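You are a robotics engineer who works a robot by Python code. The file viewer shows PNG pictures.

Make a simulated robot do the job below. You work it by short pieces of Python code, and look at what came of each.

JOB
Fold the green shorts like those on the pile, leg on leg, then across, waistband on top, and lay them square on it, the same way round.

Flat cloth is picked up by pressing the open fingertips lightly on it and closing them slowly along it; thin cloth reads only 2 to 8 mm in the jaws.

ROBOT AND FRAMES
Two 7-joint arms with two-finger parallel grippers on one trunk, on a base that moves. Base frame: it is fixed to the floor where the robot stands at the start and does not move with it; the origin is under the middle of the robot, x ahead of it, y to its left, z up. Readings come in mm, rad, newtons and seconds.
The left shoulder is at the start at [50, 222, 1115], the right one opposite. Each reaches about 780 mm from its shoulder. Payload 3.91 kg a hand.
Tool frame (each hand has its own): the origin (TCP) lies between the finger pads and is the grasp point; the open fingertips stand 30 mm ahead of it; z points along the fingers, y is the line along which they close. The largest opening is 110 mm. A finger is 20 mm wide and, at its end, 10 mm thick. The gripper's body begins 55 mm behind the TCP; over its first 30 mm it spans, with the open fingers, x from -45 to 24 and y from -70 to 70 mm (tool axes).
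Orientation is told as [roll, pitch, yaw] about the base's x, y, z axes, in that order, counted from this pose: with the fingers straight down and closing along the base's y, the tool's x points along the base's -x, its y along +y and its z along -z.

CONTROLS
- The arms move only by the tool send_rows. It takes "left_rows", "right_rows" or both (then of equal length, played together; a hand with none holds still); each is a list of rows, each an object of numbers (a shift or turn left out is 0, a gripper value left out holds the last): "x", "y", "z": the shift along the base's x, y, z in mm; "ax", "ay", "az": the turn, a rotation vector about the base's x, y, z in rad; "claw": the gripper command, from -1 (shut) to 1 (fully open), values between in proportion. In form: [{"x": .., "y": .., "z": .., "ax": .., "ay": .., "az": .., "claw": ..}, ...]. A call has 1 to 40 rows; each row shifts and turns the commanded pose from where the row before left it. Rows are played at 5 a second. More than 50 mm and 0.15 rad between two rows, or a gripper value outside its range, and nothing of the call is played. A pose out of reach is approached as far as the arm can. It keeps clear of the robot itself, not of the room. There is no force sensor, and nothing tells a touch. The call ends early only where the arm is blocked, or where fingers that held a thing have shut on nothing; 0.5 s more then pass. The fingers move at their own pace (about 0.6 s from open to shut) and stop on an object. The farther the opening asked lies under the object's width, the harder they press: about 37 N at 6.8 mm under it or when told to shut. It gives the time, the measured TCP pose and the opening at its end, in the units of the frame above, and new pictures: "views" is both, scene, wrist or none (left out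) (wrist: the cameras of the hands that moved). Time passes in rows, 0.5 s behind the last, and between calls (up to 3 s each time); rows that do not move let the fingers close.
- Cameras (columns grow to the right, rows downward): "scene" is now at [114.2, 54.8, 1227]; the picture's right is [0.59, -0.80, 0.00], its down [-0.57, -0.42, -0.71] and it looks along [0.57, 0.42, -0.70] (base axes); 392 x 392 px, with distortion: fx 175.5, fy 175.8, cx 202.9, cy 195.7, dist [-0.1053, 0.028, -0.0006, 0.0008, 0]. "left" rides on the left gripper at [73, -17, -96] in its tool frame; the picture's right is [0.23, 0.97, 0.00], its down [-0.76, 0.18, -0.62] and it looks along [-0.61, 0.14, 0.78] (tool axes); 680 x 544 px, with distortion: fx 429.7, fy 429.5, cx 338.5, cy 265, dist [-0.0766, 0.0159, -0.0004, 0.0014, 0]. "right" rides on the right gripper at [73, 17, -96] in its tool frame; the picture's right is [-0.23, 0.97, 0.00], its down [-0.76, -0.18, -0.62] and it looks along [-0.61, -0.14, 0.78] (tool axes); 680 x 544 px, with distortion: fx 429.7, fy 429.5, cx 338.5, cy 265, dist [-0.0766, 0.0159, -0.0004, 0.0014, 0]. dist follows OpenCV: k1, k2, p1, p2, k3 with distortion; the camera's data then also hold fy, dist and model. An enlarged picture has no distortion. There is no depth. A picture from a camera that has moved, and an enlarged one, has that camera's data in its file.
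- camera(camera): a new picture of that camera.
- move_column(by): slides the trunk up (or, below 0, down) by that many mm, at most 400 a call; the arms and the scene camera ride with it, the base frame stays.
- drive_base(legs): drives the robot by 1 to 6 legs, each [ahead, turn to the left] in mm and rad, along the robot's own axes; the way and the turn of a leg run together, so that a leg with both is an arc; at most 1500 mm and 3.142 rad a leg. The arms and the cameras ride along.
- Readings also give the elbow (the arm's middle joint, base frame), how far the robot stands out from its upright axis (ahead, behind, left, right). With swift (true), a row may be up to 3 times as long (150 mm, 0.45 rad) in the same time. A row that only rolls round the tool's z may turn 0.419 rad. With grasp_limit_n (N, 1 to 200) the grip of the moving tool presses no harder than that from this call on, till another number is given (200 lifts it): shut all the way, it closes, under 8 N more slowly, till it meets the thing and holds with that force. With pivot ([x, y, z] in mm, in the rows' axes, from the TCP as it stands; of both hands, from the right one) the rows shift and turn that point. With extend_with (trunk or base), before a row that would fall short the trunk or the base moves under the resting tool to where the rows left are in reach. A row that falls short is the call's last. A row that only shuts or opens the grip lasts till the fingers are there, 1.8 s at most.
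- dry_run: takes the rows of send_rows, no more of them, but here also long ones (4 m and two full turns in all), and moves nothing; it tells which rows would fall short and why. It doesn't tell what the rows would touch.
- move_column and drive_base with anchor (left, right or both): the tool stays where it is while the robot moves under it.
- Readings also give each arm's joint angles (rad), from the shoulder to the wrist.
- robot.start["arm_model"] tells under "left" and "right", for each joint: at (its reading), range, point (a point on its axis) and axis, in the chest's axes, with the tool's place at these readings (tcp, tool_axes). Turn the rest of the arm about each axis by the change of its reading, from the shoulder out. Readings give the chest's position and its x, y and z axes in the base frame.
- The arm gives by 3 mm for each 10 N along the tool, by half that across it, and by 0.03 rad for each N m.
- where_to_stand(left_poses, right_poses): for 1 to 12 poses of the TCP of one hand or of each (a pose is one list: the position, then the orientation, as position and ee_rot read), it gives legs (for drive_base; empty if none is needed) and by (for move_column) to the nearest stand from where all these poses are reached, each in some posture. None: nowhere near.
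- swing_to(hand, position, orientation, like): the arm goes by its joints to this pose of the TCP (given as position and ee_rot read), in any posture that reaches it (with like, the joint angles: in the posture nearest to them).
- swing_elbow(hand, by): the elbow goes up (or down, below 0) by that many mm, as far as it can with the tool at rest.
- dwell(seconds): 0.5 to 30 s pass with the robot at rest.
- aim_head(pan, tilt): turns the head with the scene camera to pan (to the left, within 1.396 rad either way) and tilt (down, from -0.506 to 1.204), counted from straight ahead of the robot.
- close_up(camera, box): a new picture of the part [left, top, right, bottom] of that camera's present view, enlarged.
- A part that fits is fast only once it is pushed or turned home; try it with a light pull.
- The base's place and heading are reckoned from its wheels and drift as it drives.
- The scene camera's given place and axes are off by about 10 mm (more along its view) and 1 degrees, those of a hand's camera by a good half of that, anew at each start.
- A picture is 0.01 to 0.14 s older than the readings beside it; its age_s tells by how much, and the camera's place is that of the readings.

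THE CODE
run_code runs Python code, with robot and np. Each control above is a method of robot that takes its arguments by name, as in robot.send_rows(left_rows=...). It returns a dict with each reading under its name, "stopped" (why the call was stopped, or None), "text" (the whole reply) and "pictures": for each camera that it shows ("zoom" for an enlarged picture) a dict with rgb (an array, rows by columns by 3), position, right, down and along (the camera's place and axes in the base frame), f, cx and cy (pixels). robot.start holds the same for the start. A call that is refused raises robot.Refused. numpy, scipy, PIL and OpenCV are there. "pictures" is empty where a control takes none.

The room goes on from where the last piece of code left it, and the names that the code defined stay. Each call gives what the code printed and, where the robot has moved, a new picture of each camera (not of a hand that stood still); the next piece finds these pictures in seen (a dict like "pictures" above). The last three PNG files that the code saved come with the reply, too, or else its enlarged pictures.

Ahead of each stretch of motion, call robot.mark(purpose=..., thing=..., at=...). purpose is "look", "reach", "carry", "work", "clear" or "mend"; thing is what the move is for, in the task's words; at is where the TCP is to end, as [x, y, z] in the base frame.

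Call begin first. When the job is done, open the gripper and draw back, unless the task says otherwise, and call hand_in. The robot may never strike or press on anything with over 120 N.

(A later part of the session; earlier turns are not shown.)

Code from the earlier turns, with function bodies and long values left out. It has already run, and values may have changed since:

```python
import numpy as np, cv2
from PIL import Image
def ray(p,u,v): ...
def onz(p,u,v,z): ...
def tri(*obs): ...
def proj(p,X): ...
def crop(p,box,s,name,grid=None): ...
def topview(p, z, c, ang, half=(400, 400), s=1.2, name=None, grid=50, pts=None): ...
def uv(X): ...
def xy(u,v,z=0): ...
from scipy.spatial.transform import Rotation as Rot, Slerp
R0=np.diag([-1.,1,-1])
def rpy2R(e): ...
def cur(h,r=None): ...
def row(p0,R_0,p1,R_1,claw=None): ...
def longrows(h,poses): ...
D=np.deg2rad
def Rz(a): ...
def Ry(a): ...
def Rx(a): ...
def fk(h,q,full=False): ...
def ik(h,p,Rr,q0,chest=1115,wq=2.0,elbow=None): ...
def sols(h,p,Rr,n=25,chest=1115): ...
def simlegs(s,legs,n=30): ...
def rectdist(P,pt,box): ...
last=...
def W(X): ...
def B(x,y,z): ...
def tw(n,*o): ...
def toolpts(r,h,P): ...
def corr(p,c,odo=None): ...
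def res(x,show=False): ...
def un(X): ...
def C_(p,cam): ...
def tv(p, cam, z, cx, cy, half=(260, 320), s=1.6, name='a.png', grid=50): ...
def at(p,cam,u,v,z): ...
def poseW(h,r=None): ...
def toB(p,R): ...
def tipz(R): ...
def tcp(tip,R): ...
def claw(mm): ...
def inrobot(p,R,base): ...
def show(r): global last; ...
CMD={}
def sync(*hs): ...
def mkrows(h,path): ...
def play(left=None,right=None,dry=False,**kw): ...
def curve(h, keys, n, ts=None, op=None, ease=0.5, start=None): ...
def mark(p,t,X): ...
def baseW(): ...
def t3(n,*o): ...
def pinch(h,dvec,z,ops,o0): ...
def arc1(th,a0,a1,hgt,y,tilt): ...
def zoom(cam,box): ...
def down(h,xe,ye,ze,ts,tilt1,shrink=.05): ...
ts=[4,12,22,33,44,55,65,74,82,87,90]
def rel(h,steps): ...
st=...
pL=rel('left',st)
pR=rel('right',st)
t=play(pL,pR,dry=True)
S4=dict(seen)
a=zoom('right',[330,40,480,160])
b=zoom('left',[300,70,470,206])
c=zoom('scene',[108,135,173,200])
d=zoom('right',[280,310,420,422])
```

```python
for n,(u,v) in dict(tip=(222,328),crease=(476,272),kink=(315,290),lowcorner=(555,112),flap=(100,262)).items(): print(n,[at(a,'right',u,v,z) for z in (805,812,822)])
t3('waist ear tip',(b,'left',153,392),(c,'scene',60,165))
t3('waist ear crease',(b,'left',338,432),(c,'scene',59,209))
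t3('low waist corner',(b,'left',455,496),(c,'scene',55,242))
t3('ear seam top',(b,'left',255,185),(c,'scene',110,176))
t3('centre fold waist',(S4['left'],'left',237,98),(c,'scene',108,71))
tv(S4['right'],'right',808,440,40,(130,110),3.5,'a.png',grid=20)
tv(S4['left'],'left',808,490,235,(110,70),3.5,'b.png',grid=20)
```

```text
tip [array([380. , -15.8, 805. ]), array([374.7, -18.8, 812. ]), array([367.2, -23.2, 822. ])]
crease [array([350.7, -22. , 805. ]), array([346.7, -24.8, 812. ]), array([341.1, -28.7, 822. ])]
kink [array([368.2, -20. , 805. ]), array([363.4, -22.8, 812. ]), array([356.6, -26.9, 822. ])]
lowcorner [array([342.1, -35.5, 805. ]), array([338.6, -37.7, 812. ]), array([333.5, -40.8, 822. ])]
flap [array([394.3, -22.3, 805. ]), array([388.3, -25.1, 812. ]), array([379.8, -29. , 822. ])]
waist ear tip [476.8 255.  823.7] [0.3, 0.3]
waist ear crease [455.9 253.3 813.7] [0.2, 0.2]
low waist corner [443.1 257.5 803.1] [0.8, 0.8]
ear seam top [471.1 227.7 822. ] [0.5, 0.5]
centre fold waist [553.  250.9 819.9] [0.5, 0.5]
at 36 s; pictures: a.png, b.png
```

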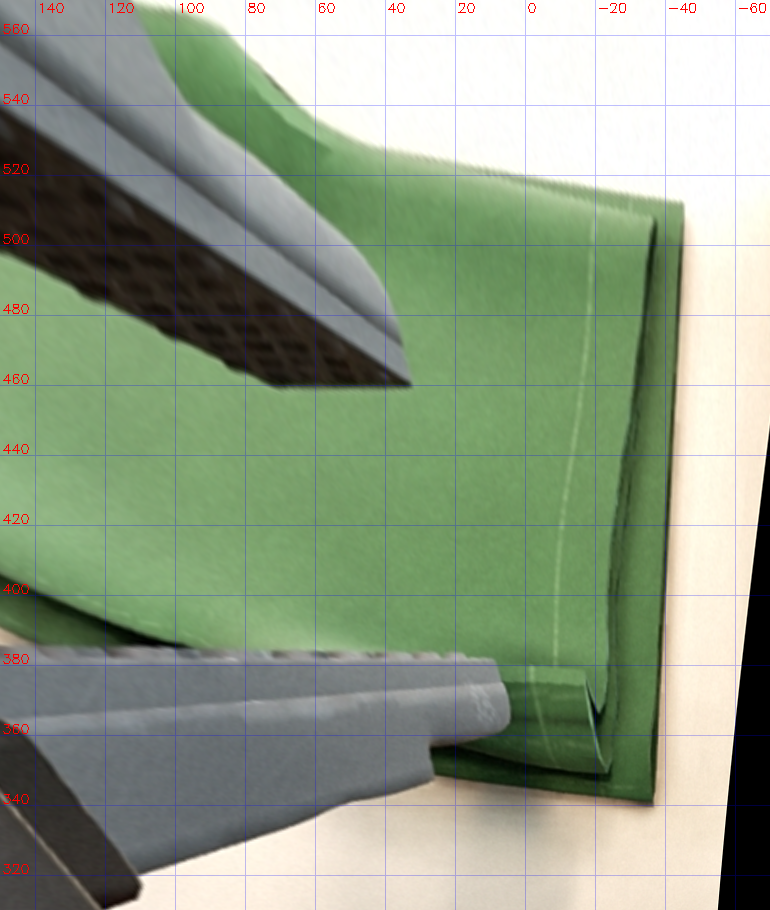

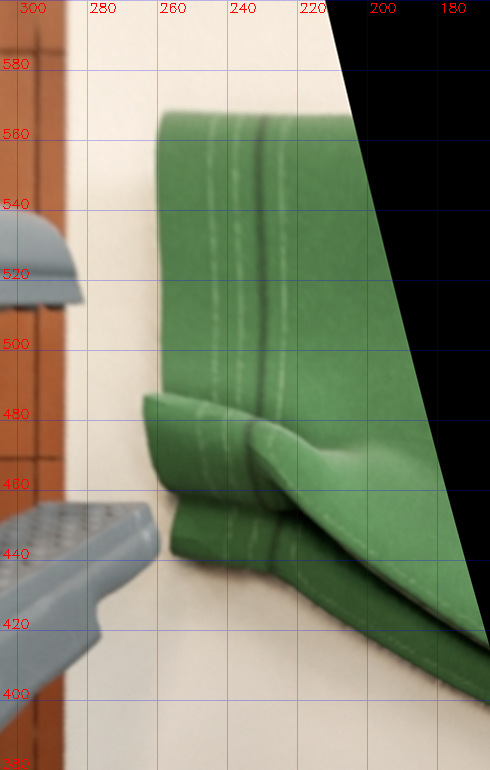

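```python
pL=curve('left',[((461,242,868),Rz(90)),((461,242,841.5),Rz(90))],9,ts=[0,.7,1],op=(28,60),ease=.6)
pR=curve('right',[((353,-10,868),Rz(90)),((353,-10,840.5),Rz(90))],9,ts=[0,.7,1],op=(28,60),ease=.6)
print([ (p+30*tipz(R)).round().tolist() for p,R,_ in pL])
t=play(pL,pR,dry=True)
if 'every row' in t:
    mark('mend','green shorts: dog-eared corners',pR[-1][0])
    r=play(pL,pR)
```

```text
[[445.0, 238.0, 875.0], [451.0, 239.0, 870.0], [457.0, 240.0, 864.0], [462.0, 241.0, 855.0], [463.0, 242.0, 846.0], [461.0, 242.0, 837.0], [461.0, 242.0, 827.0], [461.0, 242.0, 818.0], [461.0, 242.0, 812.0]]
left_rows 9 max step 10.8 0.136
right_rows 9 max step 10.1 0.136
every row is in reach
left [460.7 241.7 841.5] [-0.1  0.  89.8] open 60.2 [1.559, 0.86, -1.829, 1.681, -1.611, 1.304, -0.745]
right [352.8 -10.2 840.5] [-0.2 -0.2 89.8] open 59.9 [1.47, 0.302, -1.749, 1.864, 1.412, -1.396, 0.016]
t 38.1 base [-2.4 -2.6] -0.29 chest z 1115.2 stopped None
>> left joints allow a turn about the tool's z of: [2.269, -3.665]
>> right joints allow a turn about the tool's z of: [3.142, -2.967]
left meas-cmd [-0.3 -0.3  0. ]
right meas-cmd [-0.2 -0.2  0. ]
at 38 s; pictures: scene, right, left
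```

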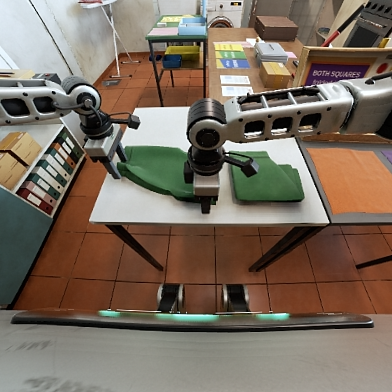

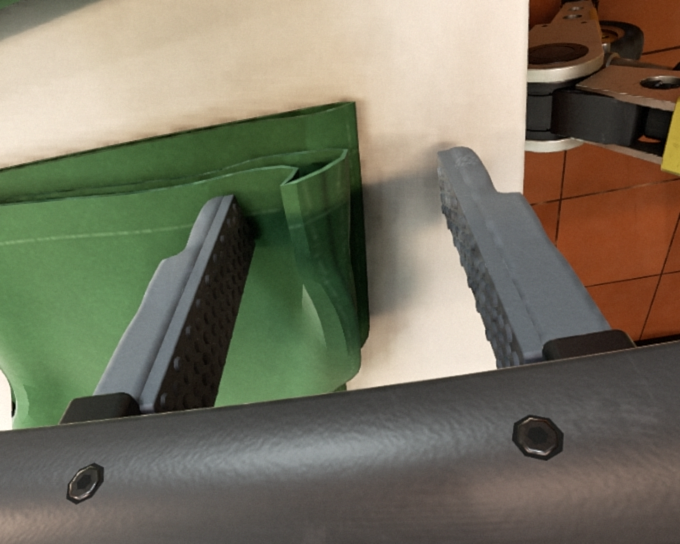

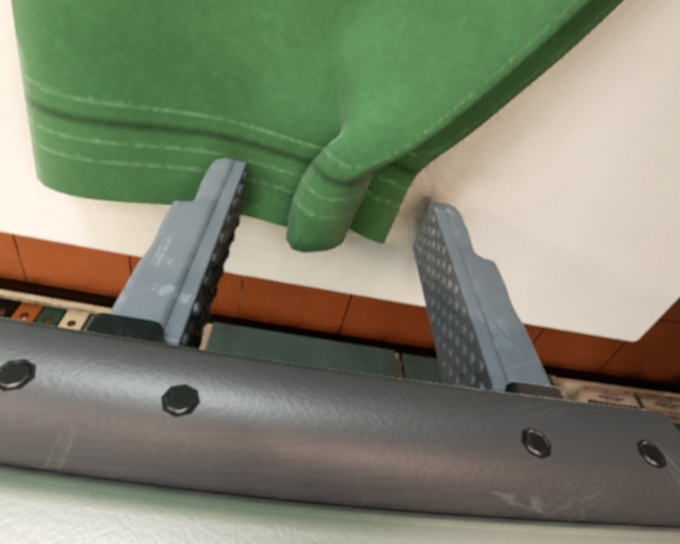

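```python
S5=dict(seen)
t3('hem ear tip',(a,'right',222,328),(S5['right'],'right',281,184));t3('crease',(a,'right',476,272),(S5['right'],'right',347,149));t3('low',(a,'right',555,112),(S5['right'],'right',355,102))
st=[((-5,0,0),None),((-12,0,0),None),((-19,0,2),None),((-26,0,5),None),((-34,0,7),None),((-42,0,7),None),((-50,0,6),None),((-58,0,5),None),((-66,0,7),None),((-70,0,18),None),((-66,0,38),None),((-55,0,55),None)]
pL=rel('left',st);pR=rel('right',st)
t=play(pL,pR,dry=True)
if 'every row' in t:
    mark('mend','green shorts: stroke the corners flat',pR[-1][0])
    r=play(pL,pR)
```

```text
hem ear tip [363.9 -25.5 825.9] [0.5, 0.5]
crease [346.4 -25.3 812.3] [0.4, 0.4]
low [341.9 -35.8 805.5] [0.1, 0.1]
left_rows 12 max step 20.4 0.0
right_rows 12 max step 20.4 0.0
every row is in reach
left [405.8 242.  897.1] [-0.2  0.  89.8] open 60.2 [1.665, 1.012, -1.791, 1.963, -1.58, 1.421, -0.625]
right [297.8 -11.  895.7] [-0.1 -0.2 89.8] open 59.9 [1.553, 0.311, -1.669, 2.087, 1.501, -1.485, 0.211]
t 41.0 base [-2.4 -2.6] -0.29 chest z 1117.5 stopped None
>> left joints allow a turn about the tool's z of: [2.269, -3.491]
>> right joints allow a turn about the tool's z of: [2.793, -3.142]
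left meas-cmd [-0.2 -0.   0.6]
right meas-cmd [-0.2 -1.   0.2]
at 41 s; pictures: scene, right, left
```

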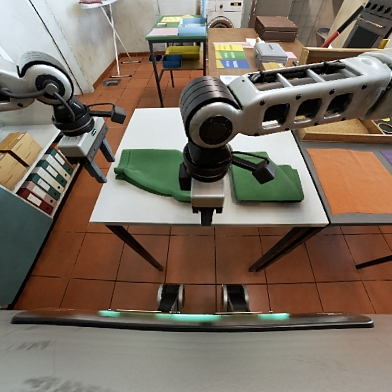

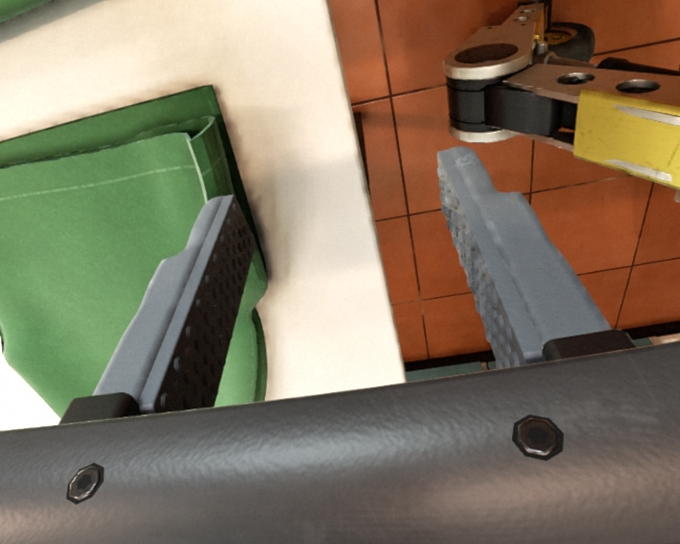

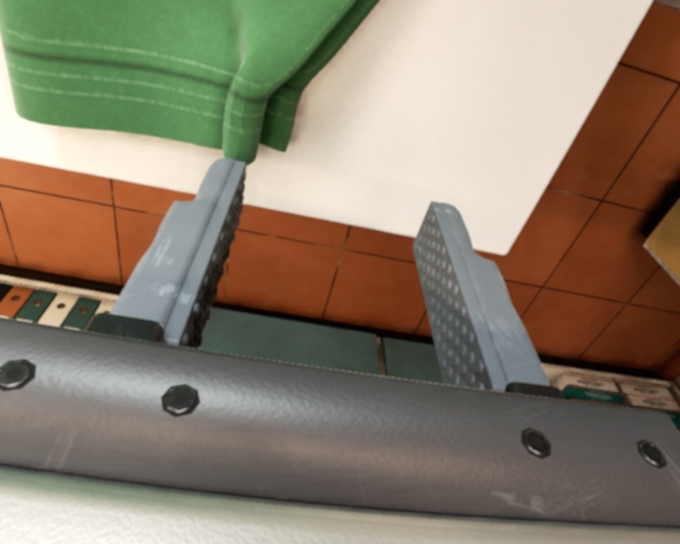

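```python
S6=dict(seen)
a6=zoom('right',[140,75,270,179]);b6=zoom('left',[180,50,330,170]);c6=zoom('scene',[108,135,173,200]);e6=zoom('scene',[108,125,208,225])
Image.fromarray(np.hstack([a6['rgb'],b6['rgb']])).save('a.png');crop(c6,[0,0,392,392],2,'b.png',20);tv(e6,'scene',808,460,140,(130,140),3,'c.png',grid=20)
```

```text
at 41 s; pictures: a.png, b.png, c.png
```

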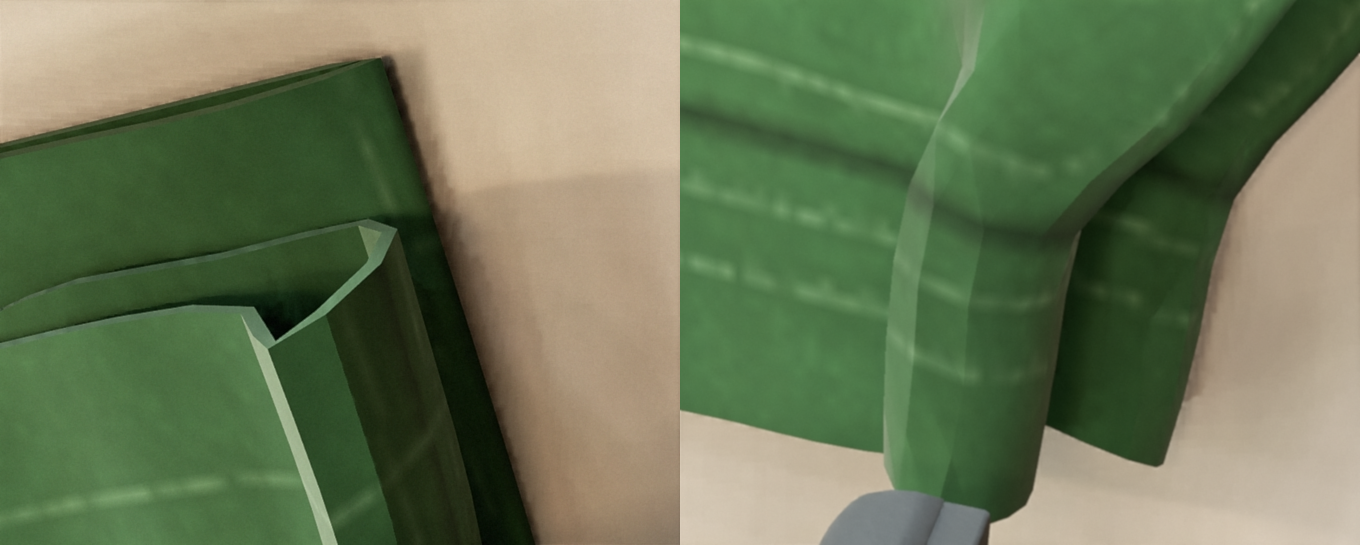

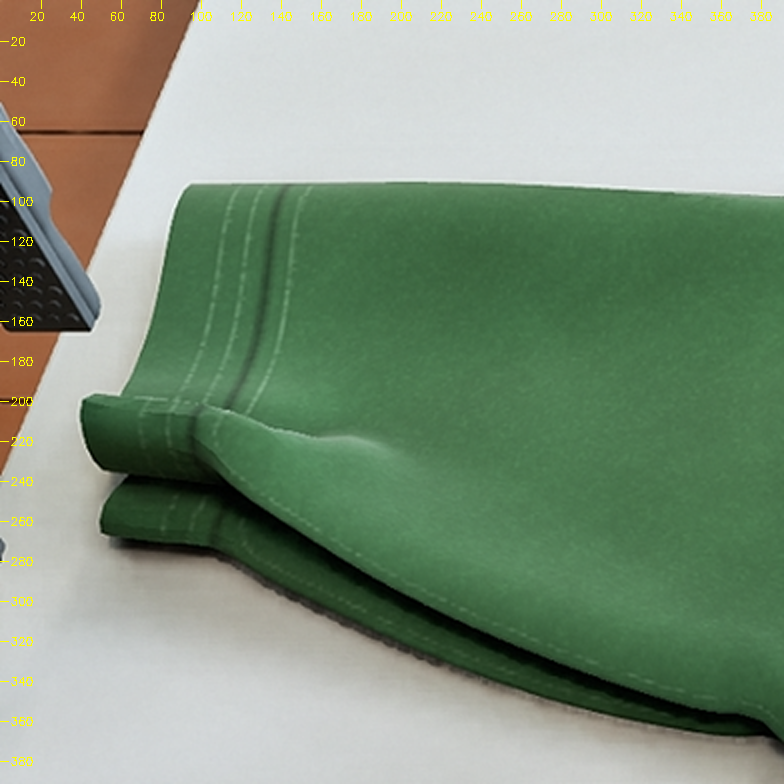

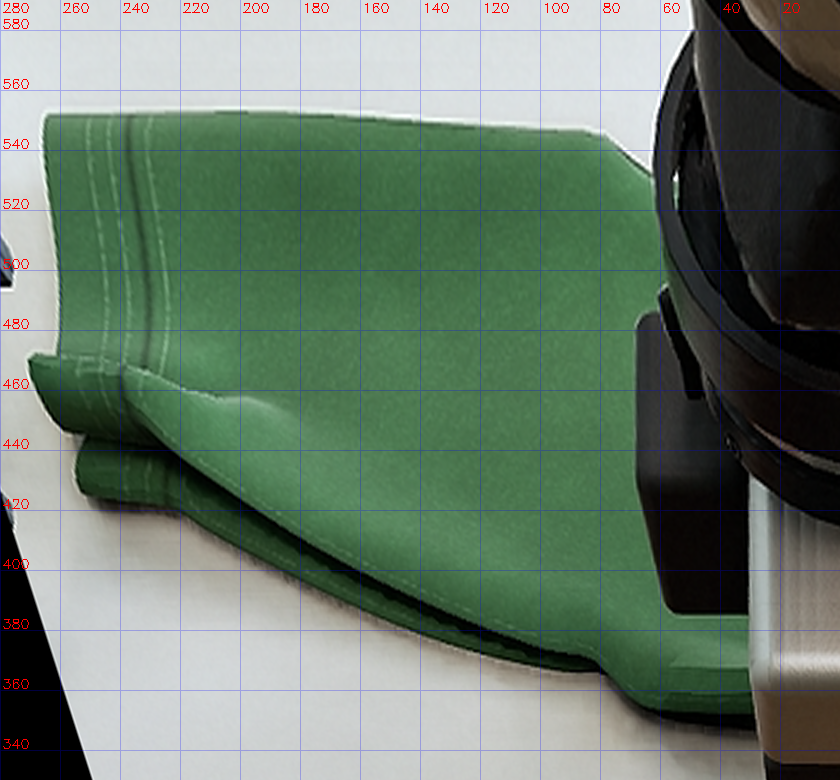

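```python
print('table corner',at(S6['left'],'left',509,254,798.3),'edge',at(S6['left'],'left',0,158,798.3),at(S6['left'],'left',330,219,798.3))
t3('low waist corner',(b6,'left',481,464),(c6,'scene',51,265))
t3('centre fold waist',(S6['left'],'left',17,113),(c6,'scene',95,92))
t3('ear tip',(b6,'left',208,470),(c6,'scene',43,198))
tv(S6['left'],'left',810,470,250,(120,70),3.5,'a.png',grid=20)
def upper(P,tilt,o,yaw=179.9):
    # pose with the pad edge of the -y finger at P; tilt>0: fingers point to -y
    R=Rx(-tilt)*Rz(yaw);c=Rx(-tilt).apply([0,1.,0])
    return tcp(np.array(P,float)+c*o/2,R),R,o
print(tipz(Rx(-25)))
def longdry(L=None,Rr=None):
    a={}
    if L:a['left_rows']=mkrows('left',[(p,R,None) for p,R,*_ in L])
    if Rr:a['right_rows']=mkrows('right',[(p,R,None) for p,R,*_ in Rr])
    print(robot.dry_run(**a)['text'])
park=((290,-130,960),Rz(0))
def T(tip,R): return (tcp(tip,R),R)
L=[upper((484,228,850),25,100),upper((484,228,807),25,100),upper((484,292,807),25,100),upper((484,294,808),62,40),T((484,250,900),Rx(-40)*Rz(180)),T((484,140,950),Rz(180)),T((484,50,900),Rx(25)*Rz(180)),T((484,0,825),Rx(38)*Rz(180)),T((484,-40,880),Rx(38)*Rz(180))]
longdry(L,[park]*len(L))
```

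```text
table corner [294.5 292.1 798.3] edge [568.2 293.3 798.3] [398.6 292.3 798.3]
low waist corner [427.5 254.8 806.6] [1.1, 1.1]
centre fold waist [540.8 257.2 817.5] [0.2, 0.2]
ear tip [450.6 252.6 830.1] [1.2, 1.2]
[ 0.   -0.42 -0.91]
left hand would fall short: row 9 (row 9: joint 2 at its end (1 is at the shoulder); short by 63.0 mm and 0.0 rad; no clear posture reaches the last pose from here; it does with the base 300.0 mm ahead and 0.0 to the left and the trunk moved by -150.0; it does with the tool turned by [0.192, -0.122, -0.122] rad about the base axes; with extend_with the robot looks for a place from which the rows are in reach)
at 41 s; pictures: scene, a.png
```

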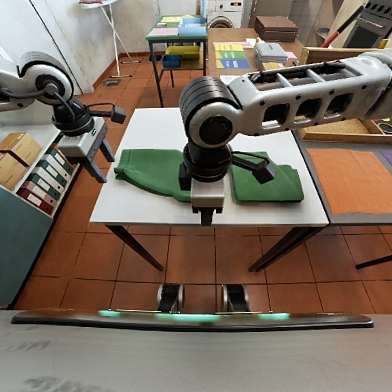

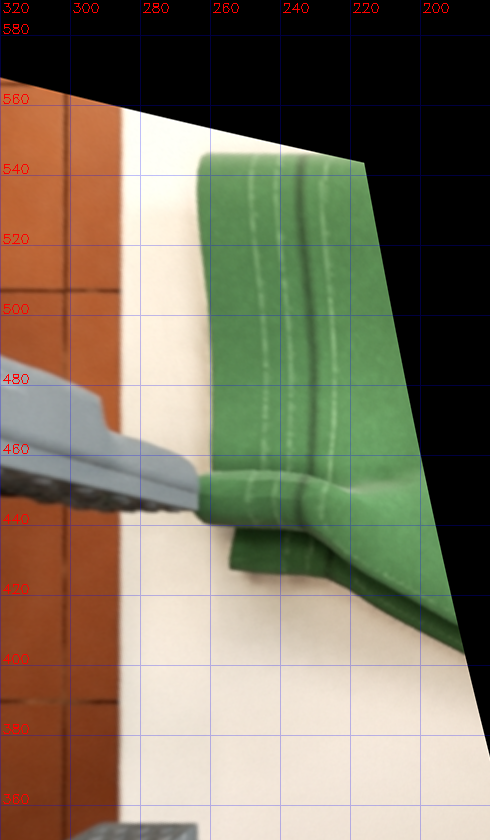

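```python
L=L[:7]+[T((484,-3,822),Rx(32)*Rz(180)),T((484,-30,860),Rx(20)*Rz(180))]
Rp=[park]*len(L)
def two(c,ang,tilt,sp=(12,15),half=62):
    # c: midpoint of the fingertips; ang: turn from the pick (0) to the place (90)
    Q=Rz(ang);l=T(np.array(c,float)+Q.apply([half,0,0]),Q*Rx(-tilt)*Ry(sp[0])*Rz(180));r=T(np.array(c,float)-Q.apply([half,0,0]),Q*Rx(-tilt)*Ry(-sp[1]))
    return l,r
print([tipz(p[1]) for p in two((450,120,810),0,20)])
L+=[two((450,120,880),0,20)[0]];Rp+=[park]
for c,ang,tl in [((450,120,880),0,20),((450,120,812),0,20),((450,60,980),0,15),((450,-50,1010),45,10),((500,-170,1010),90,10),((420,-170,920),90,30),((365,-170,850),90,45),((335,-170,890),90,40)]:
    l,r_=two(c,ang,tl);L.append(l);Rp.append(r_)
longdry(L,Rp)
def segd(a,b,c,d):
    P=a+np.linspace(0,1,25)[:,None]*(b-a);Q=c+np.linspace(0,1,25)[:,None]*(d-c);return np.linalg.norm(P[:,None]-Q[None],axis=2).min()
def track(L,Rp,chest=1115):
    qs={h:np.array(last[h+'_joint angles']) for h in ('left','right')};ps=dict(CMD);bw=baseW()
    for l,r_ in zip(L,Rp):
        o={}
        for h,k in (('left',l),('right',r_)):
            p,R=ps[h];sl=Slerp([0,1],Rot.concatenate([R,k[1]]))
            for t in (.25,.5,.75,1): qs[h],ep,er=ik(h,*inrobot(p+(k[0]-p)*t,sl(t),bw),qs[h],chest)
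            ps[h]=(k[0],k[1]);tc,T_,pts=fk(h,qs[h],True);o[h]=(pts[3],pts[5],tc,ep,tc-55*T_[:,2])
        l_,r2=o['left'],o['right']
        print(l[0].round(),qs['left'],round(l_[3]),'|',qs['right'],round(r2[3]),'| Lfore-Rhand',round(segd(l_[0],l_[1],r2[1],r2[4])),'fore-fore',round(segd(l_[0],l_[1],r2[0],r2[1])),'hand-hand',round(segd(l_[1],l_[4],r2[1],r2[4])))
track(L,Rp)
```

```text
[array([-0.21, -0.33, -0.92]), array([ 0.26, -0.33, -0.91])]
left hand would fall short: row 17, 18 (row 17: joint 5, 7 at its end (1 is at the shoulder); short by 38.0 mm and 0.105 rad; the last pose is in reach with the trunk moved by 50.0 mm; with extend_with the robot looks for a place from which the rows are in reach)
right hand would fall short: row 17, 18 (row 17: joint 4 at its end (1 is at the shoulder); short by 21.0 mm and 0.052 rad; the last pose is in reach with the trunk moved by 100.0 mm; with extend_with the robot looks for a place from which the rows are in reach)
[484. 286. 856.] [ 1.5   1.02 -1.75  1.44 -1.15  1.17  0.28] 0 | [ 1.71  0.77 -1.57  2.35  1.71 -1.57  1.58] 0 | Lfore-Rhand 533 fore-fore 545 hand-hand 492
Traceback (most recent call last):
  File "code36", line 25, in <module>
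    track(L,Rp)
    ~~~~~^^^^^^
  File "code36", line 21, in track
    for t in (.25,.5,.75,1): qs[h],ep,er=ik(h,*inrobot(p+(k[0]-p)*t,sl(t),bw),qs[h],chest)
                                                          ~~~~^~
TypeError: unsupported operand type(s) for -: 'tuple' and 'tuple'
at 41 s; pictures: scene
```

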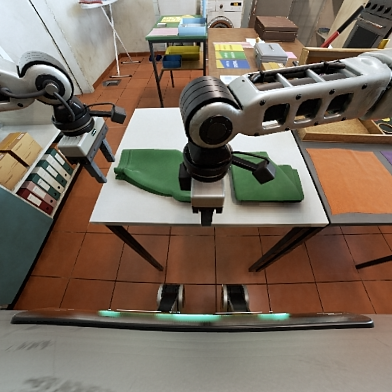

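```python
park=(np.array([290,-130,960.]),Rz(0))
L=L[:10];Rp=[park]*10
for c,ang,tl in [((450,120,880),0,20),((450,120,812),0,20),((450,60,980),0,15),((450,-50,1010),45,10),((500,-170,1010),90,10),((420,-170,920),90,20),((375,-170,845),90,25),((355,-170,900),90,22)]:
    l,r_=two(c,ang,tl);L.append(l);Rp.append(r_)
longdry(L,Rp);track(L,Rp)
```

```text
every row is in reach
[484. 286. 856.] [ 1.5   1.02 -1.75  1.44 -1.15  1.17  0.28] 0 | [ 1.71  0.77 -1.57  2.35  1.71 -1.57  1.58] 0 | Lfore-Rhand 533 fore-fore 545 hand-hand 492
[484. 286. 813.] [ 1.41  0.99 -1.77  1.38 -1.15  1.09  0.22] 0 | [ 1.71  0.77 -1.57  2.35  1.71 -1.57  1.58] 0 | Lfore-Rhand 533 fore-fore 553 hand-hand 504
[484. 350. 813.] [ 1.39  1.04 -1.74  1.23 -1.08  1.18  0.03] 0 | [ 1.71  0.77 -1.57  2.35  1.71 -1.57  1.58] 0 | Lfore-Rhand 581 fore-fore 592 hand-hand 560
[484. 330. 804.] [ 1.06  0.88 -1.48  0.72 -0.49  1.5  -0.47] 0 | [ 1.71  0.77 -1.57  2.35  1.71 -1.57  1.58] 0 | Lfore-Rhand 567 fore-fore 583 hand-hand 575
[484. 269. 923.] [ 1.46  1.08 -1.57  1.42 -0.92  1.27  0.21] 0 | [ 1.71  0.77 -1.57  2.35  1.71 -1.57  1.58] 0 | Lfore-Rhand 555 fore-fore 560 hand-hand 479
[484. 140. 980.] [ 1.82  0.58 -1.75  1.55 -1.36  1.53  0.96] 0 | [ 1.71  0.77 -1.57  2.35  1.71 -1.57  1.58] 0 | Lfore-Rhand 333 fore-fore 333 hand-hand 332
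[484.  37. 927.] [ 1.75  0.01 -1.91  1.18 -1.46  1.73  1.12] 0 | [ 1.71  0.77 -1.57  2.35  1.71 -1.57  1.58] 0 | Lfore-Rhand 212 fore-fore 216 hand-hand 213
[484. -19. 847.] [ 1.53 -0.33 -2.04  0.72 -1.54  1.73  1.04] 0 | [ 1.71  0.77 -1.57  2.35  1.71 -1.57  1.58] 0 | Lfore-Rhand 164 fore-fore 194 hand-hand 195
[484. -40. 888.] [ 1.63 -0.22 -1.9   0.9  -1.47  1.66  1.09] 0 | [ 1.71  0.77 -1.57  2.35  1.71 -1.57  1.58] 0 | Lfore-Rhand 178 fore-fore 189 hand-hand 196
[518. 130. 908.] [ 1.53  0.53 -1.61  1.17 -1.18  1.47  0.57] 0 | [ 1.71  0.77 -1.57  2.35  1.71 -1.57  1.58] 0 | Lfore-Rhand 417 fore-fore 422 hand-hand 372
[518. 130. 908.] [ 1.53  0.53 -1.61  1.17 -1.18  1.47  0.57] 0 | [ 1.46 -0.38 -1.59  1.2   1.2  -1.9   1.49] 1 | Lfore-Rhand 127 fore-fore 127 hand-hand 164
[518. 130. 840.] [ 1.41  0.5  -1.64  1.1  -1.22  1.37  0.5 ] 0 | [ 1.22 -0.38 -1.57  1.15  0.93 -1.88  1.44] 2 | Lfore-Rhand 129 fore-fore 129 hand-hand 164
[ 518.   68. 1008.] [ 1.72  0.33 -1.58  1.07 -1.13  1.65  0.75] 0 | [ 1.65 -0.12 -1.42  1.54  1.39 -1.99  1.56] 0 | Lfore-Rhand 143 fore-fore 144 hand-hand 164
[ 495.    2. 1039.] [ 1.85  0.29 -1.65  1.29 -1.14  1.44  1.76] 0 | [ 1.59  0.6  -1.22  2.07  1.46 -1.78  0.61] 0 | Lfore-Rhand 220 fore-fore 227 hand-hand 164
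[ 495. -102. 1039.] [ 1.95 -0.02 -1.77  1.16 -1.22  1.28  2.71] 0 | [ 1.49  0.89 -1.11  1.61  1.62 -1.67 -0.87] 0 | Lfore-Rhand 220 fore-fore 227 hand-hand 164
[ 410. -102.  948.] [ 2.46 -0.31 -2.4   1.73 -0.85  0.42  2.98] 0 | [ 1.22  1.24 -1.15  2.17  1.42 -1.28 -0.7 ] 0 | Lfore-Rhand 220 fore-fore 227 hand-hand 164
[ 363. -102.  872.] [ 2.41 -0.38 -2.49  1.82 -0.86  0.24  2.98] 34 | [ 0.99  1.39 -1.29  2.36  1.06 -0.99 -0.57] 0 | Lfore-Rhand 245 fore-fore 250 hand-hand 181
[ 344. -102.  927.] [ 2.63 -0.38 -2.38  1.93 -0.71  0.26  2.98] 17 | [ 1.12  1.44 -1.18  2.44  1.31 -1.15 -0.6 ] 0 | Lfore-Rhand 233 fore-fore 239 hand-hand 173
at 41 s; pictures: scene
```

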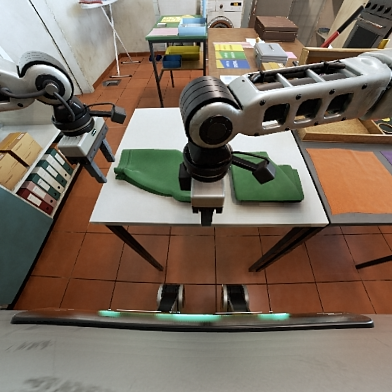

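```python
k1=upper((486,226,885),25,100);k2=upper((486,226,832),25,100)
pL=curve('left',[k1[:2],k2[:2]],17,ts=[0,.8,1],op=(60,100),ease=.35)
pR=curve('right',[park],17,ease=.35)
def tipsof(path,o0=None):
    for p,R,o in path:
        Tm=R.as_matrix()@R0;o=o or o0
        print([(p+Tm@np.array([0,s*o/2,30])).round().tolist() for s in (-1,1)])
tipsof(pL)
t=play(pL,pR,dry=True)
if 'every row' in t:
    mark('reach','green shorts: waistband',pL[-1][0])
    r=play(pL,pR)
    ZS7=zoom('scene',[108,120,228,240]);tv(ZS7,'scene',808,450,120,(130,190),2.6,'a.png',grid=20)
```

```text
[[444.0, 248.0, 866.0], [381.0, 243.0, 867.0]]
[[453.0, 255.0, 865.0], [388.0, 243.0, 868.0]]
[[462.0, 262.0, 864.0], [395.0, 243.0, 869.0]]
[[470.0, 270.0, 863.0], [404.0, 243.0, 870.0]]
[[478.0, 278.0, 861.0], [413.0, 242.0, 872.0]]
[[485.0, 286.0, 860.0], [422.0, 240.0, 873.0]]
[[490.0, 293.0, 858.0], [432.0, 239.0, 875.0]]
[[493.0, 300.0, 855.0], [442.0, 236.0, 877.0]]
[[495.0, 306.0, 853.0], [452.0, 234.0, 879.0]]
[[495.0, 310.0, 850.0], [461.0, 232.0, 880.0]]
[[494.0, 314.0, 848.0], [470.0, 230.0, 882.0]]
[[491.0, 316.0, 845.0], [479.0, 228.0, 884.0]]
[[486.0, 317.0, 843.0], [486.0, 226.0, 885.0]]
[[486.0, 317.0, 836.0], [486.0, 226.0, 878.0]]
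[[486.0, 317.0, 820.0], [486.0, 226.0, 863.0]]
[[486.0, 317.0, 804.0], [486.0, 226.0, 846.0]]
[[486.0, 317.0, 790.0], [486.0, 226.0, 832.0]]
left_rows 17 max step 16.6 0.14
right_rows 17 max step 9.4 0.109
every row is in reach
left [486.3 283.2 837.7] [ 25.    0.2 179.7] open 100.2 [1.457, 0.995, -1.754, 1.408, -1.15, 1.134, 0.26]
right [ 289.4 -130.1  960.2] [-0.  -0.2  0.1] open 59.9 [1.703, 0.773, -1.559, 2.358, 1.709, -1.578, 1.58]
t 44.9 base [-2.4 -2.6] -0.29 chest z 1115.3 stopped None
>> left joints allow a turn about the tool's z of: [3.316, -2.793]
>> right joints allow a turn about the tool's z of: [1.396, -4.538]
left meas-cmd [ 0.3 -0.8 -0.4]
right meas-cmd [-0.6 -0.1  0.2]
at 45 s; pictures: scene, right, left, a.png
```

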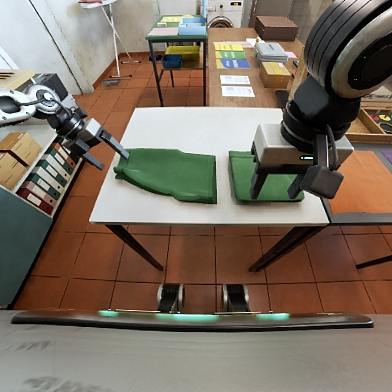

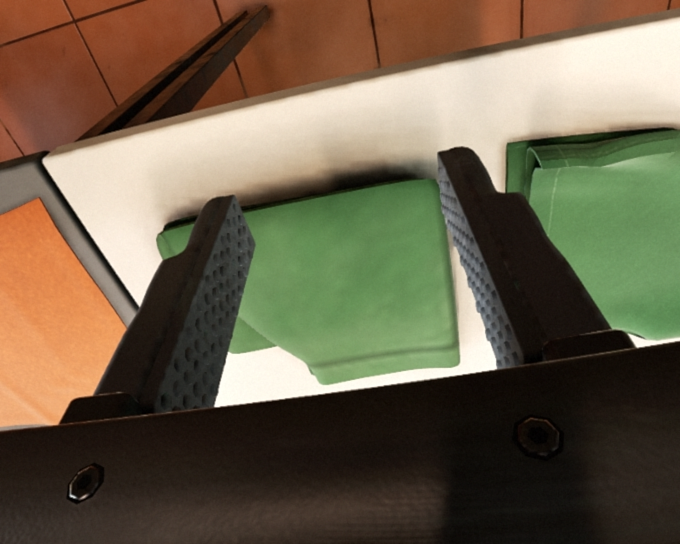

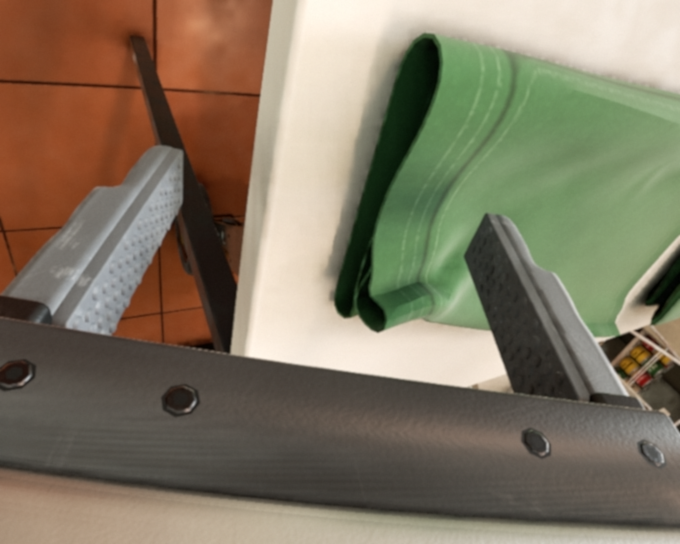

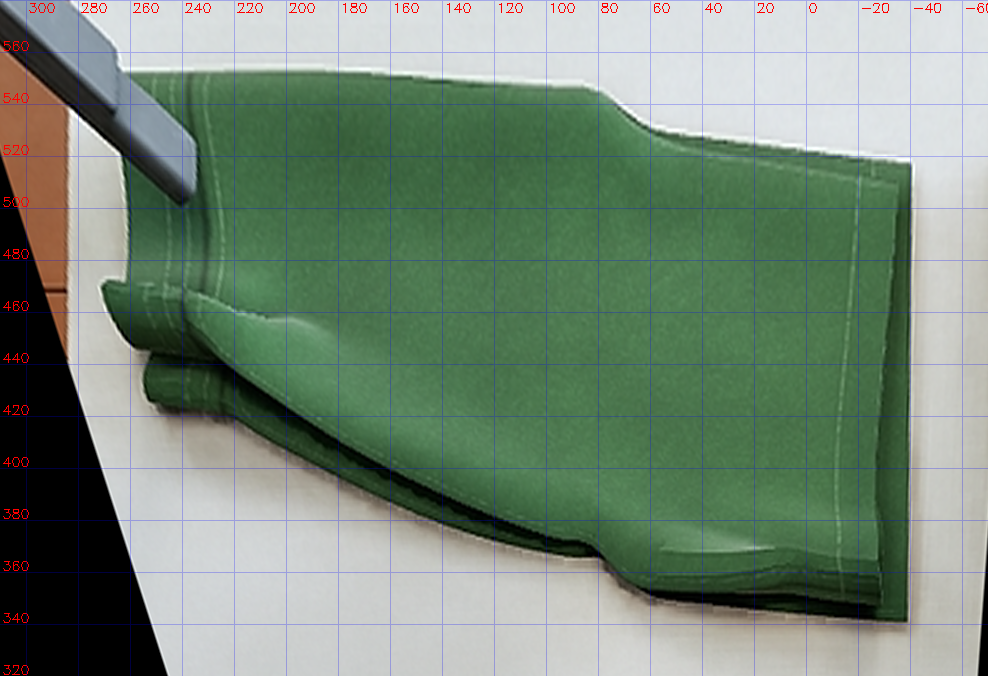

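```python
S7=dict(seen)
pL=[upper((486,226,z),25,100) for z in (826,818,812,808,806.3,806.3)]
mark('reach','green shorts: waistband',pL[-1][0])
r=play(pL)
dz=poseW('left')[0][2]-CMD['left'][0][2];print(dz)
```

```text
left [486.2 283.8 812.7] [ 25.1   0.2 179.8] open 100.2 [1.401, 0.974, -1.758, 1.372, -1.15, 1.091, 0.225]
right [ 289.4 -129.9  960. ] [-0.  -0.2  0.1] open 59.9 [1.703, 0.773, -1.56, 2.356, 1.709, -1.576, 1.581]
t 46.2 base [-2.4 -2.6] -0.29 chest z 1115.3 stopped None
>> left joints allow a turn about the tool's z of: [3.142, -2.967]
left meas-cmd [ 0.2 -0.2  0.3]
0.34167947593550707
at 46 s; pictures: scene, left
```

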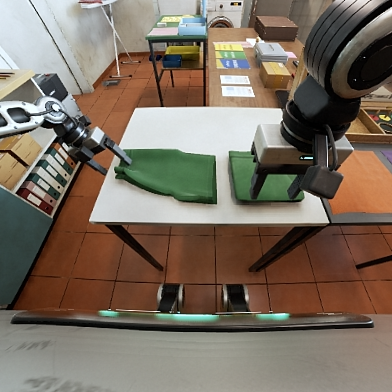

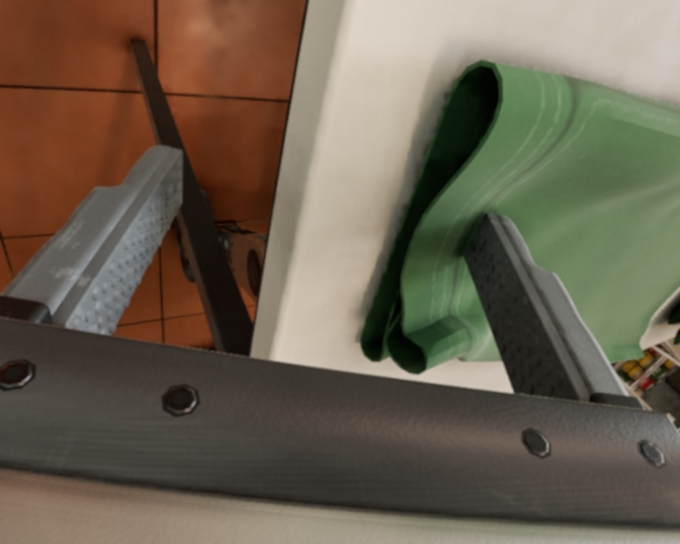

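```python
pL=[upper((486,y,805.2),25,100) for y in (226.5,229,234,241,249,256)]
mark('work','green shorts: draw the waistband over the table edge',upper((486,290,805.2),25,100)[0])
r=play(pL)
ZS7=zoom('scene',[100,120,220,240]);tv(ZS7,'scene',808,450,140,(130,190),2.6,'a.png',grid=20)
```

```text
left [486.5 313.2 812.1] [ 25.3   0.2 179.7] open 100.4 [1.386, 1.004, -1.738, 1.309, -1.121, 1.129, 0.133]
right [ 289.2 -130.   960. ] [-0.  -0.2  0.1] open 59.9 [1.703, 0.773, -1.56, 2.356, 1.709, -1.576, 1.581]
t 47.7 base [-2.4 -2.6] -0.29 chest z 1115.3 stopped None
>> left joints allow a turn about the tool's z of: [3.142, -2.967]
left meas-cmd [ 0.5 -0.8  0.8]
at 48 s; pictures: scene, left, a.png
```

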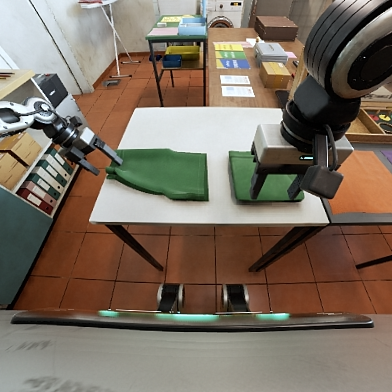

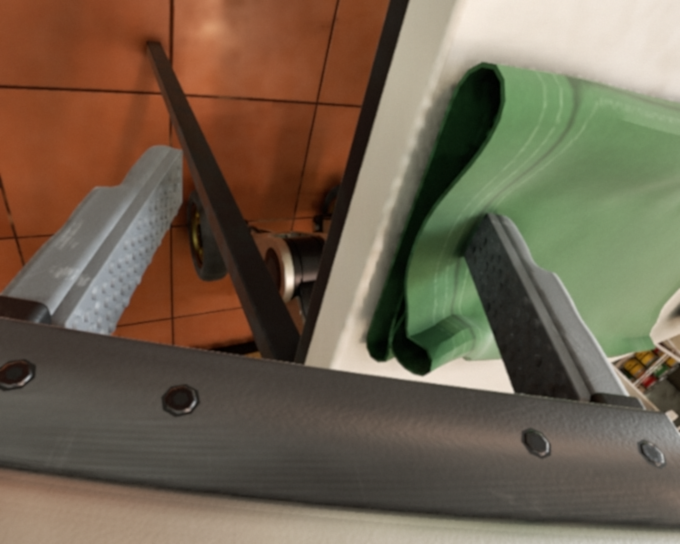

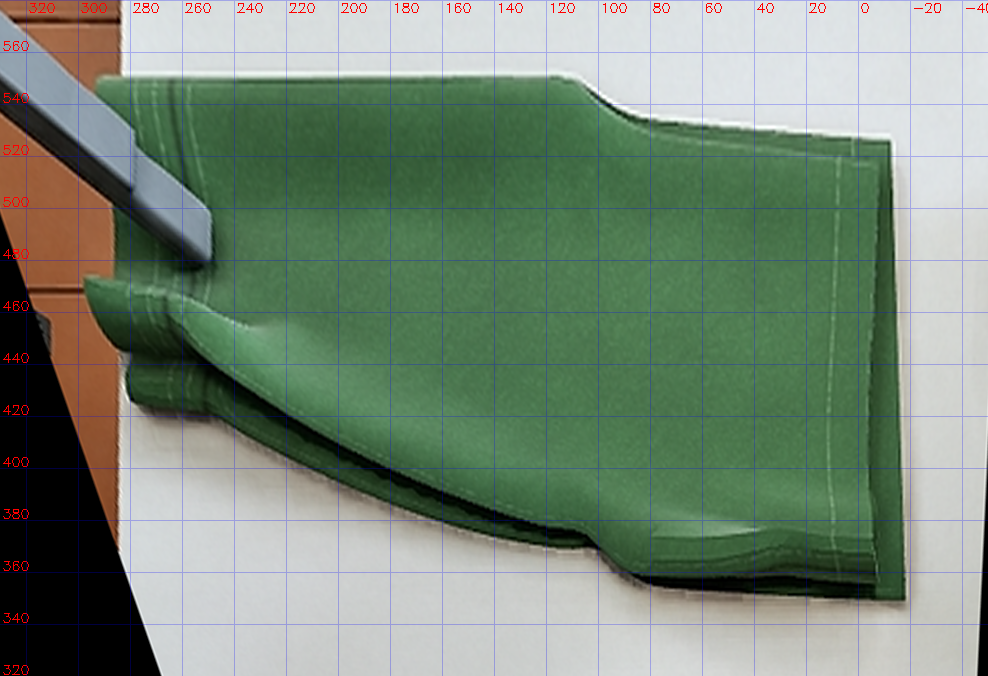

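```python
pL=[upper((486,y,805.2),25,100) for y in (261,269,278,285,289,289.5)]
pL+=[upper((486,y,z),t,o) for y,z,t,o in [(290,809,27,100),(290.5,812,33,92),(291,813,40,84),(292,813,47,76),(293,812,54,68),(294,811,59,60),(294,810,62,54)]]
t=play(pL,dry=True)
if 'every row' in t:
    r=play(pL)
    ZS7=zoom('scene',[85,120,205,240]);crop(ZS7,[0,0,392,392],2.4,'a.png',20)
```

```text
left_rows 13 max step 9.0 0.122
every row is in reach
left [486.4 333.3 800. ] [  62.     0.2 -179.9] open 54.3 [1.072, 0.848, -1.508, 0.668, -0.475, 1.52, -0.49]
right [ 289.4 -129.9  960. ] [-0.  -0.2  0.1] open 59.9 [1.705, 0.773, -1.559, 2.356, 1.71, -1.578, 1.581]
t 50.8 base [-2.4 -2.6] -0.29 chest z 1114.6 stopped None
>> left joints allow a turn about the tool's z of: [2.618, -3.665]
left meas-cmd [ 0.4  0.2 -0.2]
at 51 s; pictures: scene, left, a.png
```

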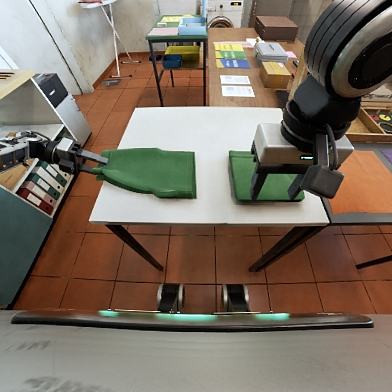

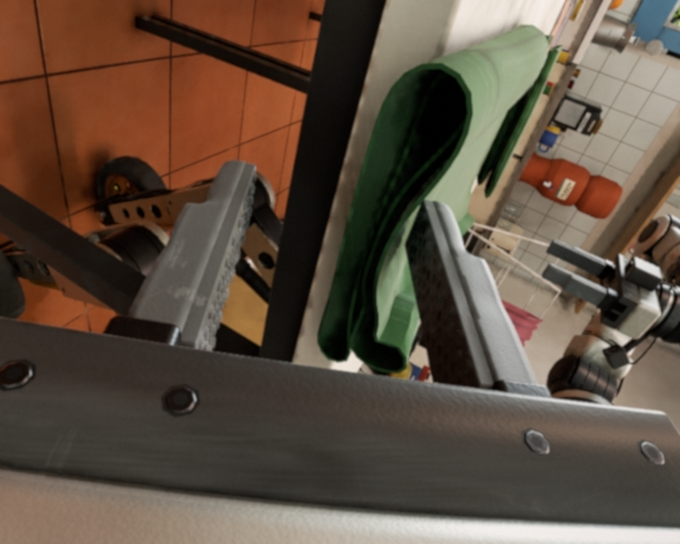

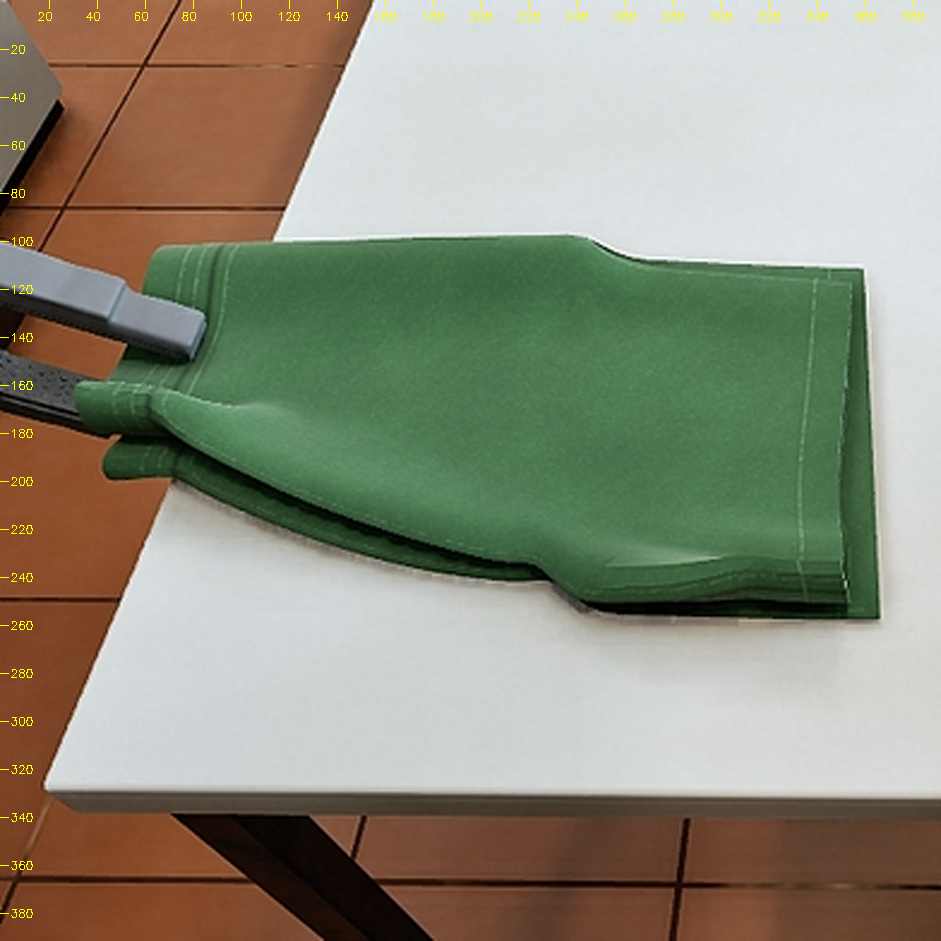

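```python
pL=[upper((486,294,811),62,o) for o in (46,38,30,22,14)]+[upper((486,294,811),62,8)[:2]+(0,)]*2
mark('reach','green shorts: grip the waistband',pL[-1][0])
r=play(pL,grasp_limit_n=14)
ZS8=zoom('scene',[85,120,205,240]);tv(ZS8,'scene',806,460,170,(130,190),2.6,'a.png',grid=20)
```

```text
left [486.3 322.  821.3] [ 61.9   0.2 180. ] open 27.8 [1.105, 0.916, -1.504, 0.826, -0.487, 1.457, -0.415]
right [ 289.4 -129.9  960. ] [-0.  -0.2  0.1] open 59.9 [1.705, 0.773, -1.559, 2.356, 1.71, -1.578, 1.581]
t 52.6 base [-2.4 -2.6] -0.29 chest z 1114.6 stopped None
>> left joints allow a turn about the tool's z of: [2.618, -3.665]
left meas-cmd [ 0.3 -0.4 -0.3]
at 53 s; pictures: scene, left, a.png
```

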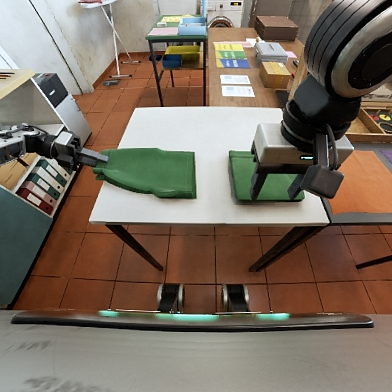

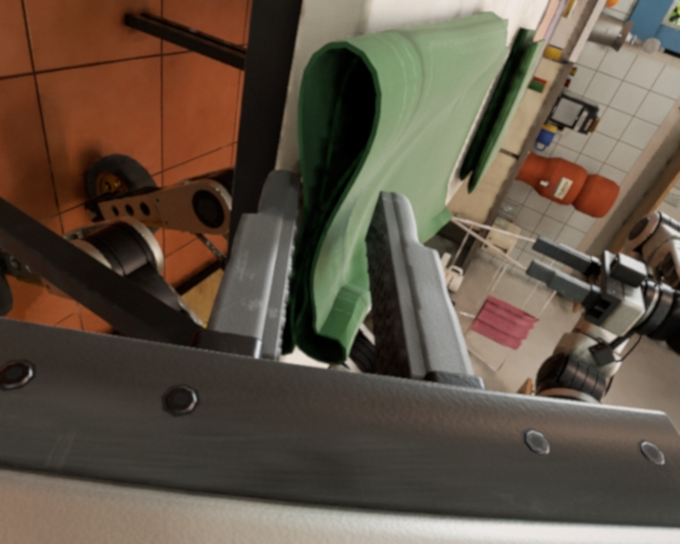

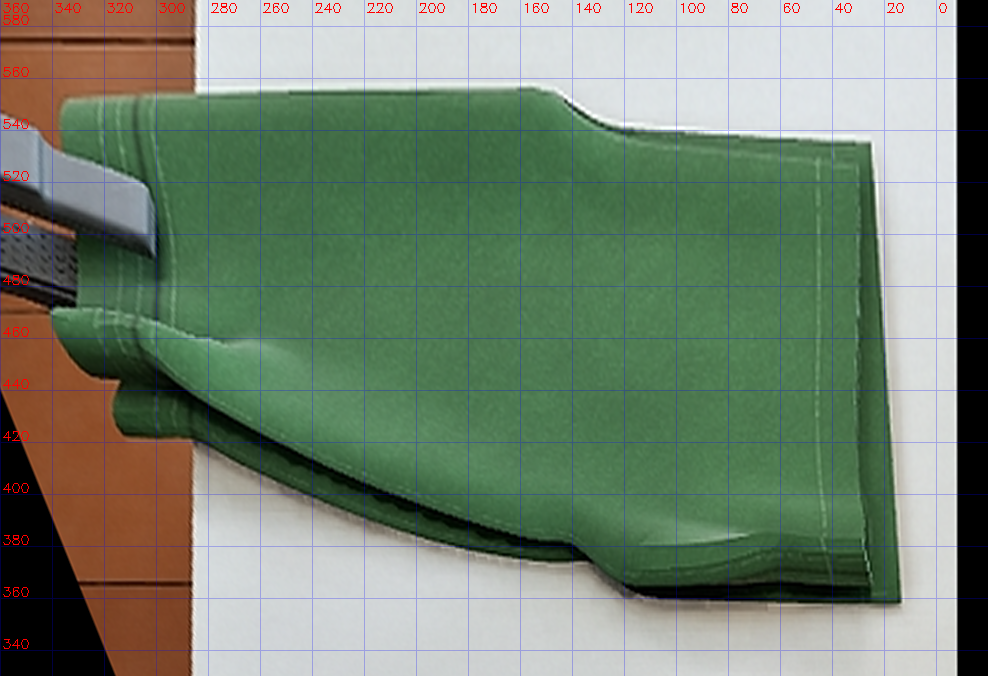

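```python
r=play([(CMD['left'][0],CMD['left'][1],0)])
```

```text
left [486.4 322.2 821.4] [  61.9    0.2 -179.9] open 9.7 [1.105, 0.916, -1.504, 0.826, -0.487, 1.459, -0.415]
right [ 289.4 -129.9  960. ] [-0.  -0.2  0.1] open 59.9 [1.705, 0.773, -1.559, 2.356, 1.71, -1.578, 1.581]
t 53.9 base [-2.4 -2.6] -0.29 chest z 1114.6 stopped None
>> left joints allow a turn about the tool's z of: [2.618, -3.665]
left meas-cmd [ 0.4 -0.2 -0.2]
at 54 s; pictures: scene, left
```

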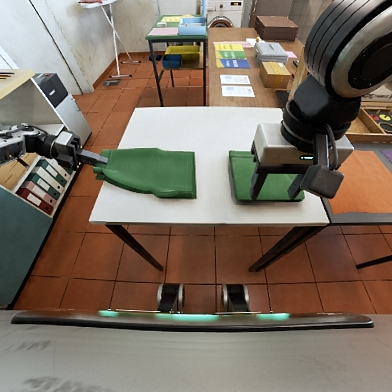

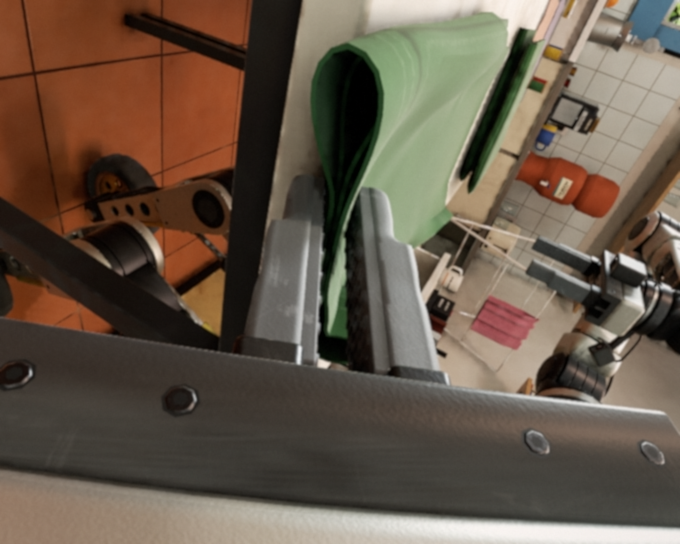

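```python
p0,R_0=CMD['left'];tp0=p0+30*tipz(R_0);print(tp0)
tpe=np.array([502.5,-5,817.]);pL=[]
ths=[2,7,14,23,33,44,56,68,80,92,104,116,128,139,149,158,166,172,177,180]
for th in ths:
    s_=(1-np.cos(D(th)))/2;f=th/180
    tp=tp0+(tpe-tp0)*s_;tp[2]=tp0[2]+(tpe[2]-tp0[2])*f+124*np.sin(D(th))
    R=Rz(6.4*f)*Rx(-(62-90*f))*Rz(179.9);pL.append((tcp(tp,R),R,None))
t=play(pL,dry=True)
if 'every row' in t:
    mark('work','green shorts: fold across, waistband on top',pL[-1][0])
    r=play(pL)
    ZS9=zoom('scene',[135,110,255,230]);tv(ZS9,'scene',815,460,40,(130,150),3,'a.png',grid=20)
```

```text
[486.   295.88 807.47]
left_rows 20 max step 34.6 0.105
every row is in reach
left [504.6 -19.8 843.6] [ -28.2    0.  -173.9] open 5.4 [1.485, -0.414, -2.096, 0.452, -1.442, 1.693, 0.958]
right [ 289.4 -129.8  960. ] [-0.  -0.2  0.1] open 59.9 [1.703, 0.773, -1.56, 2.356, 1.709, -1.576, 1.581]
t 58.4 base [-2.4 -2.6] -0.29 chest z 1115.3 stopped None
>> left joints allow a turn about the tool's z of: [3.84, -1.92]
left meas-cmd [ 0.6 -0.8  0.1]
at 58 s; pictures: scene, left, a.png
```

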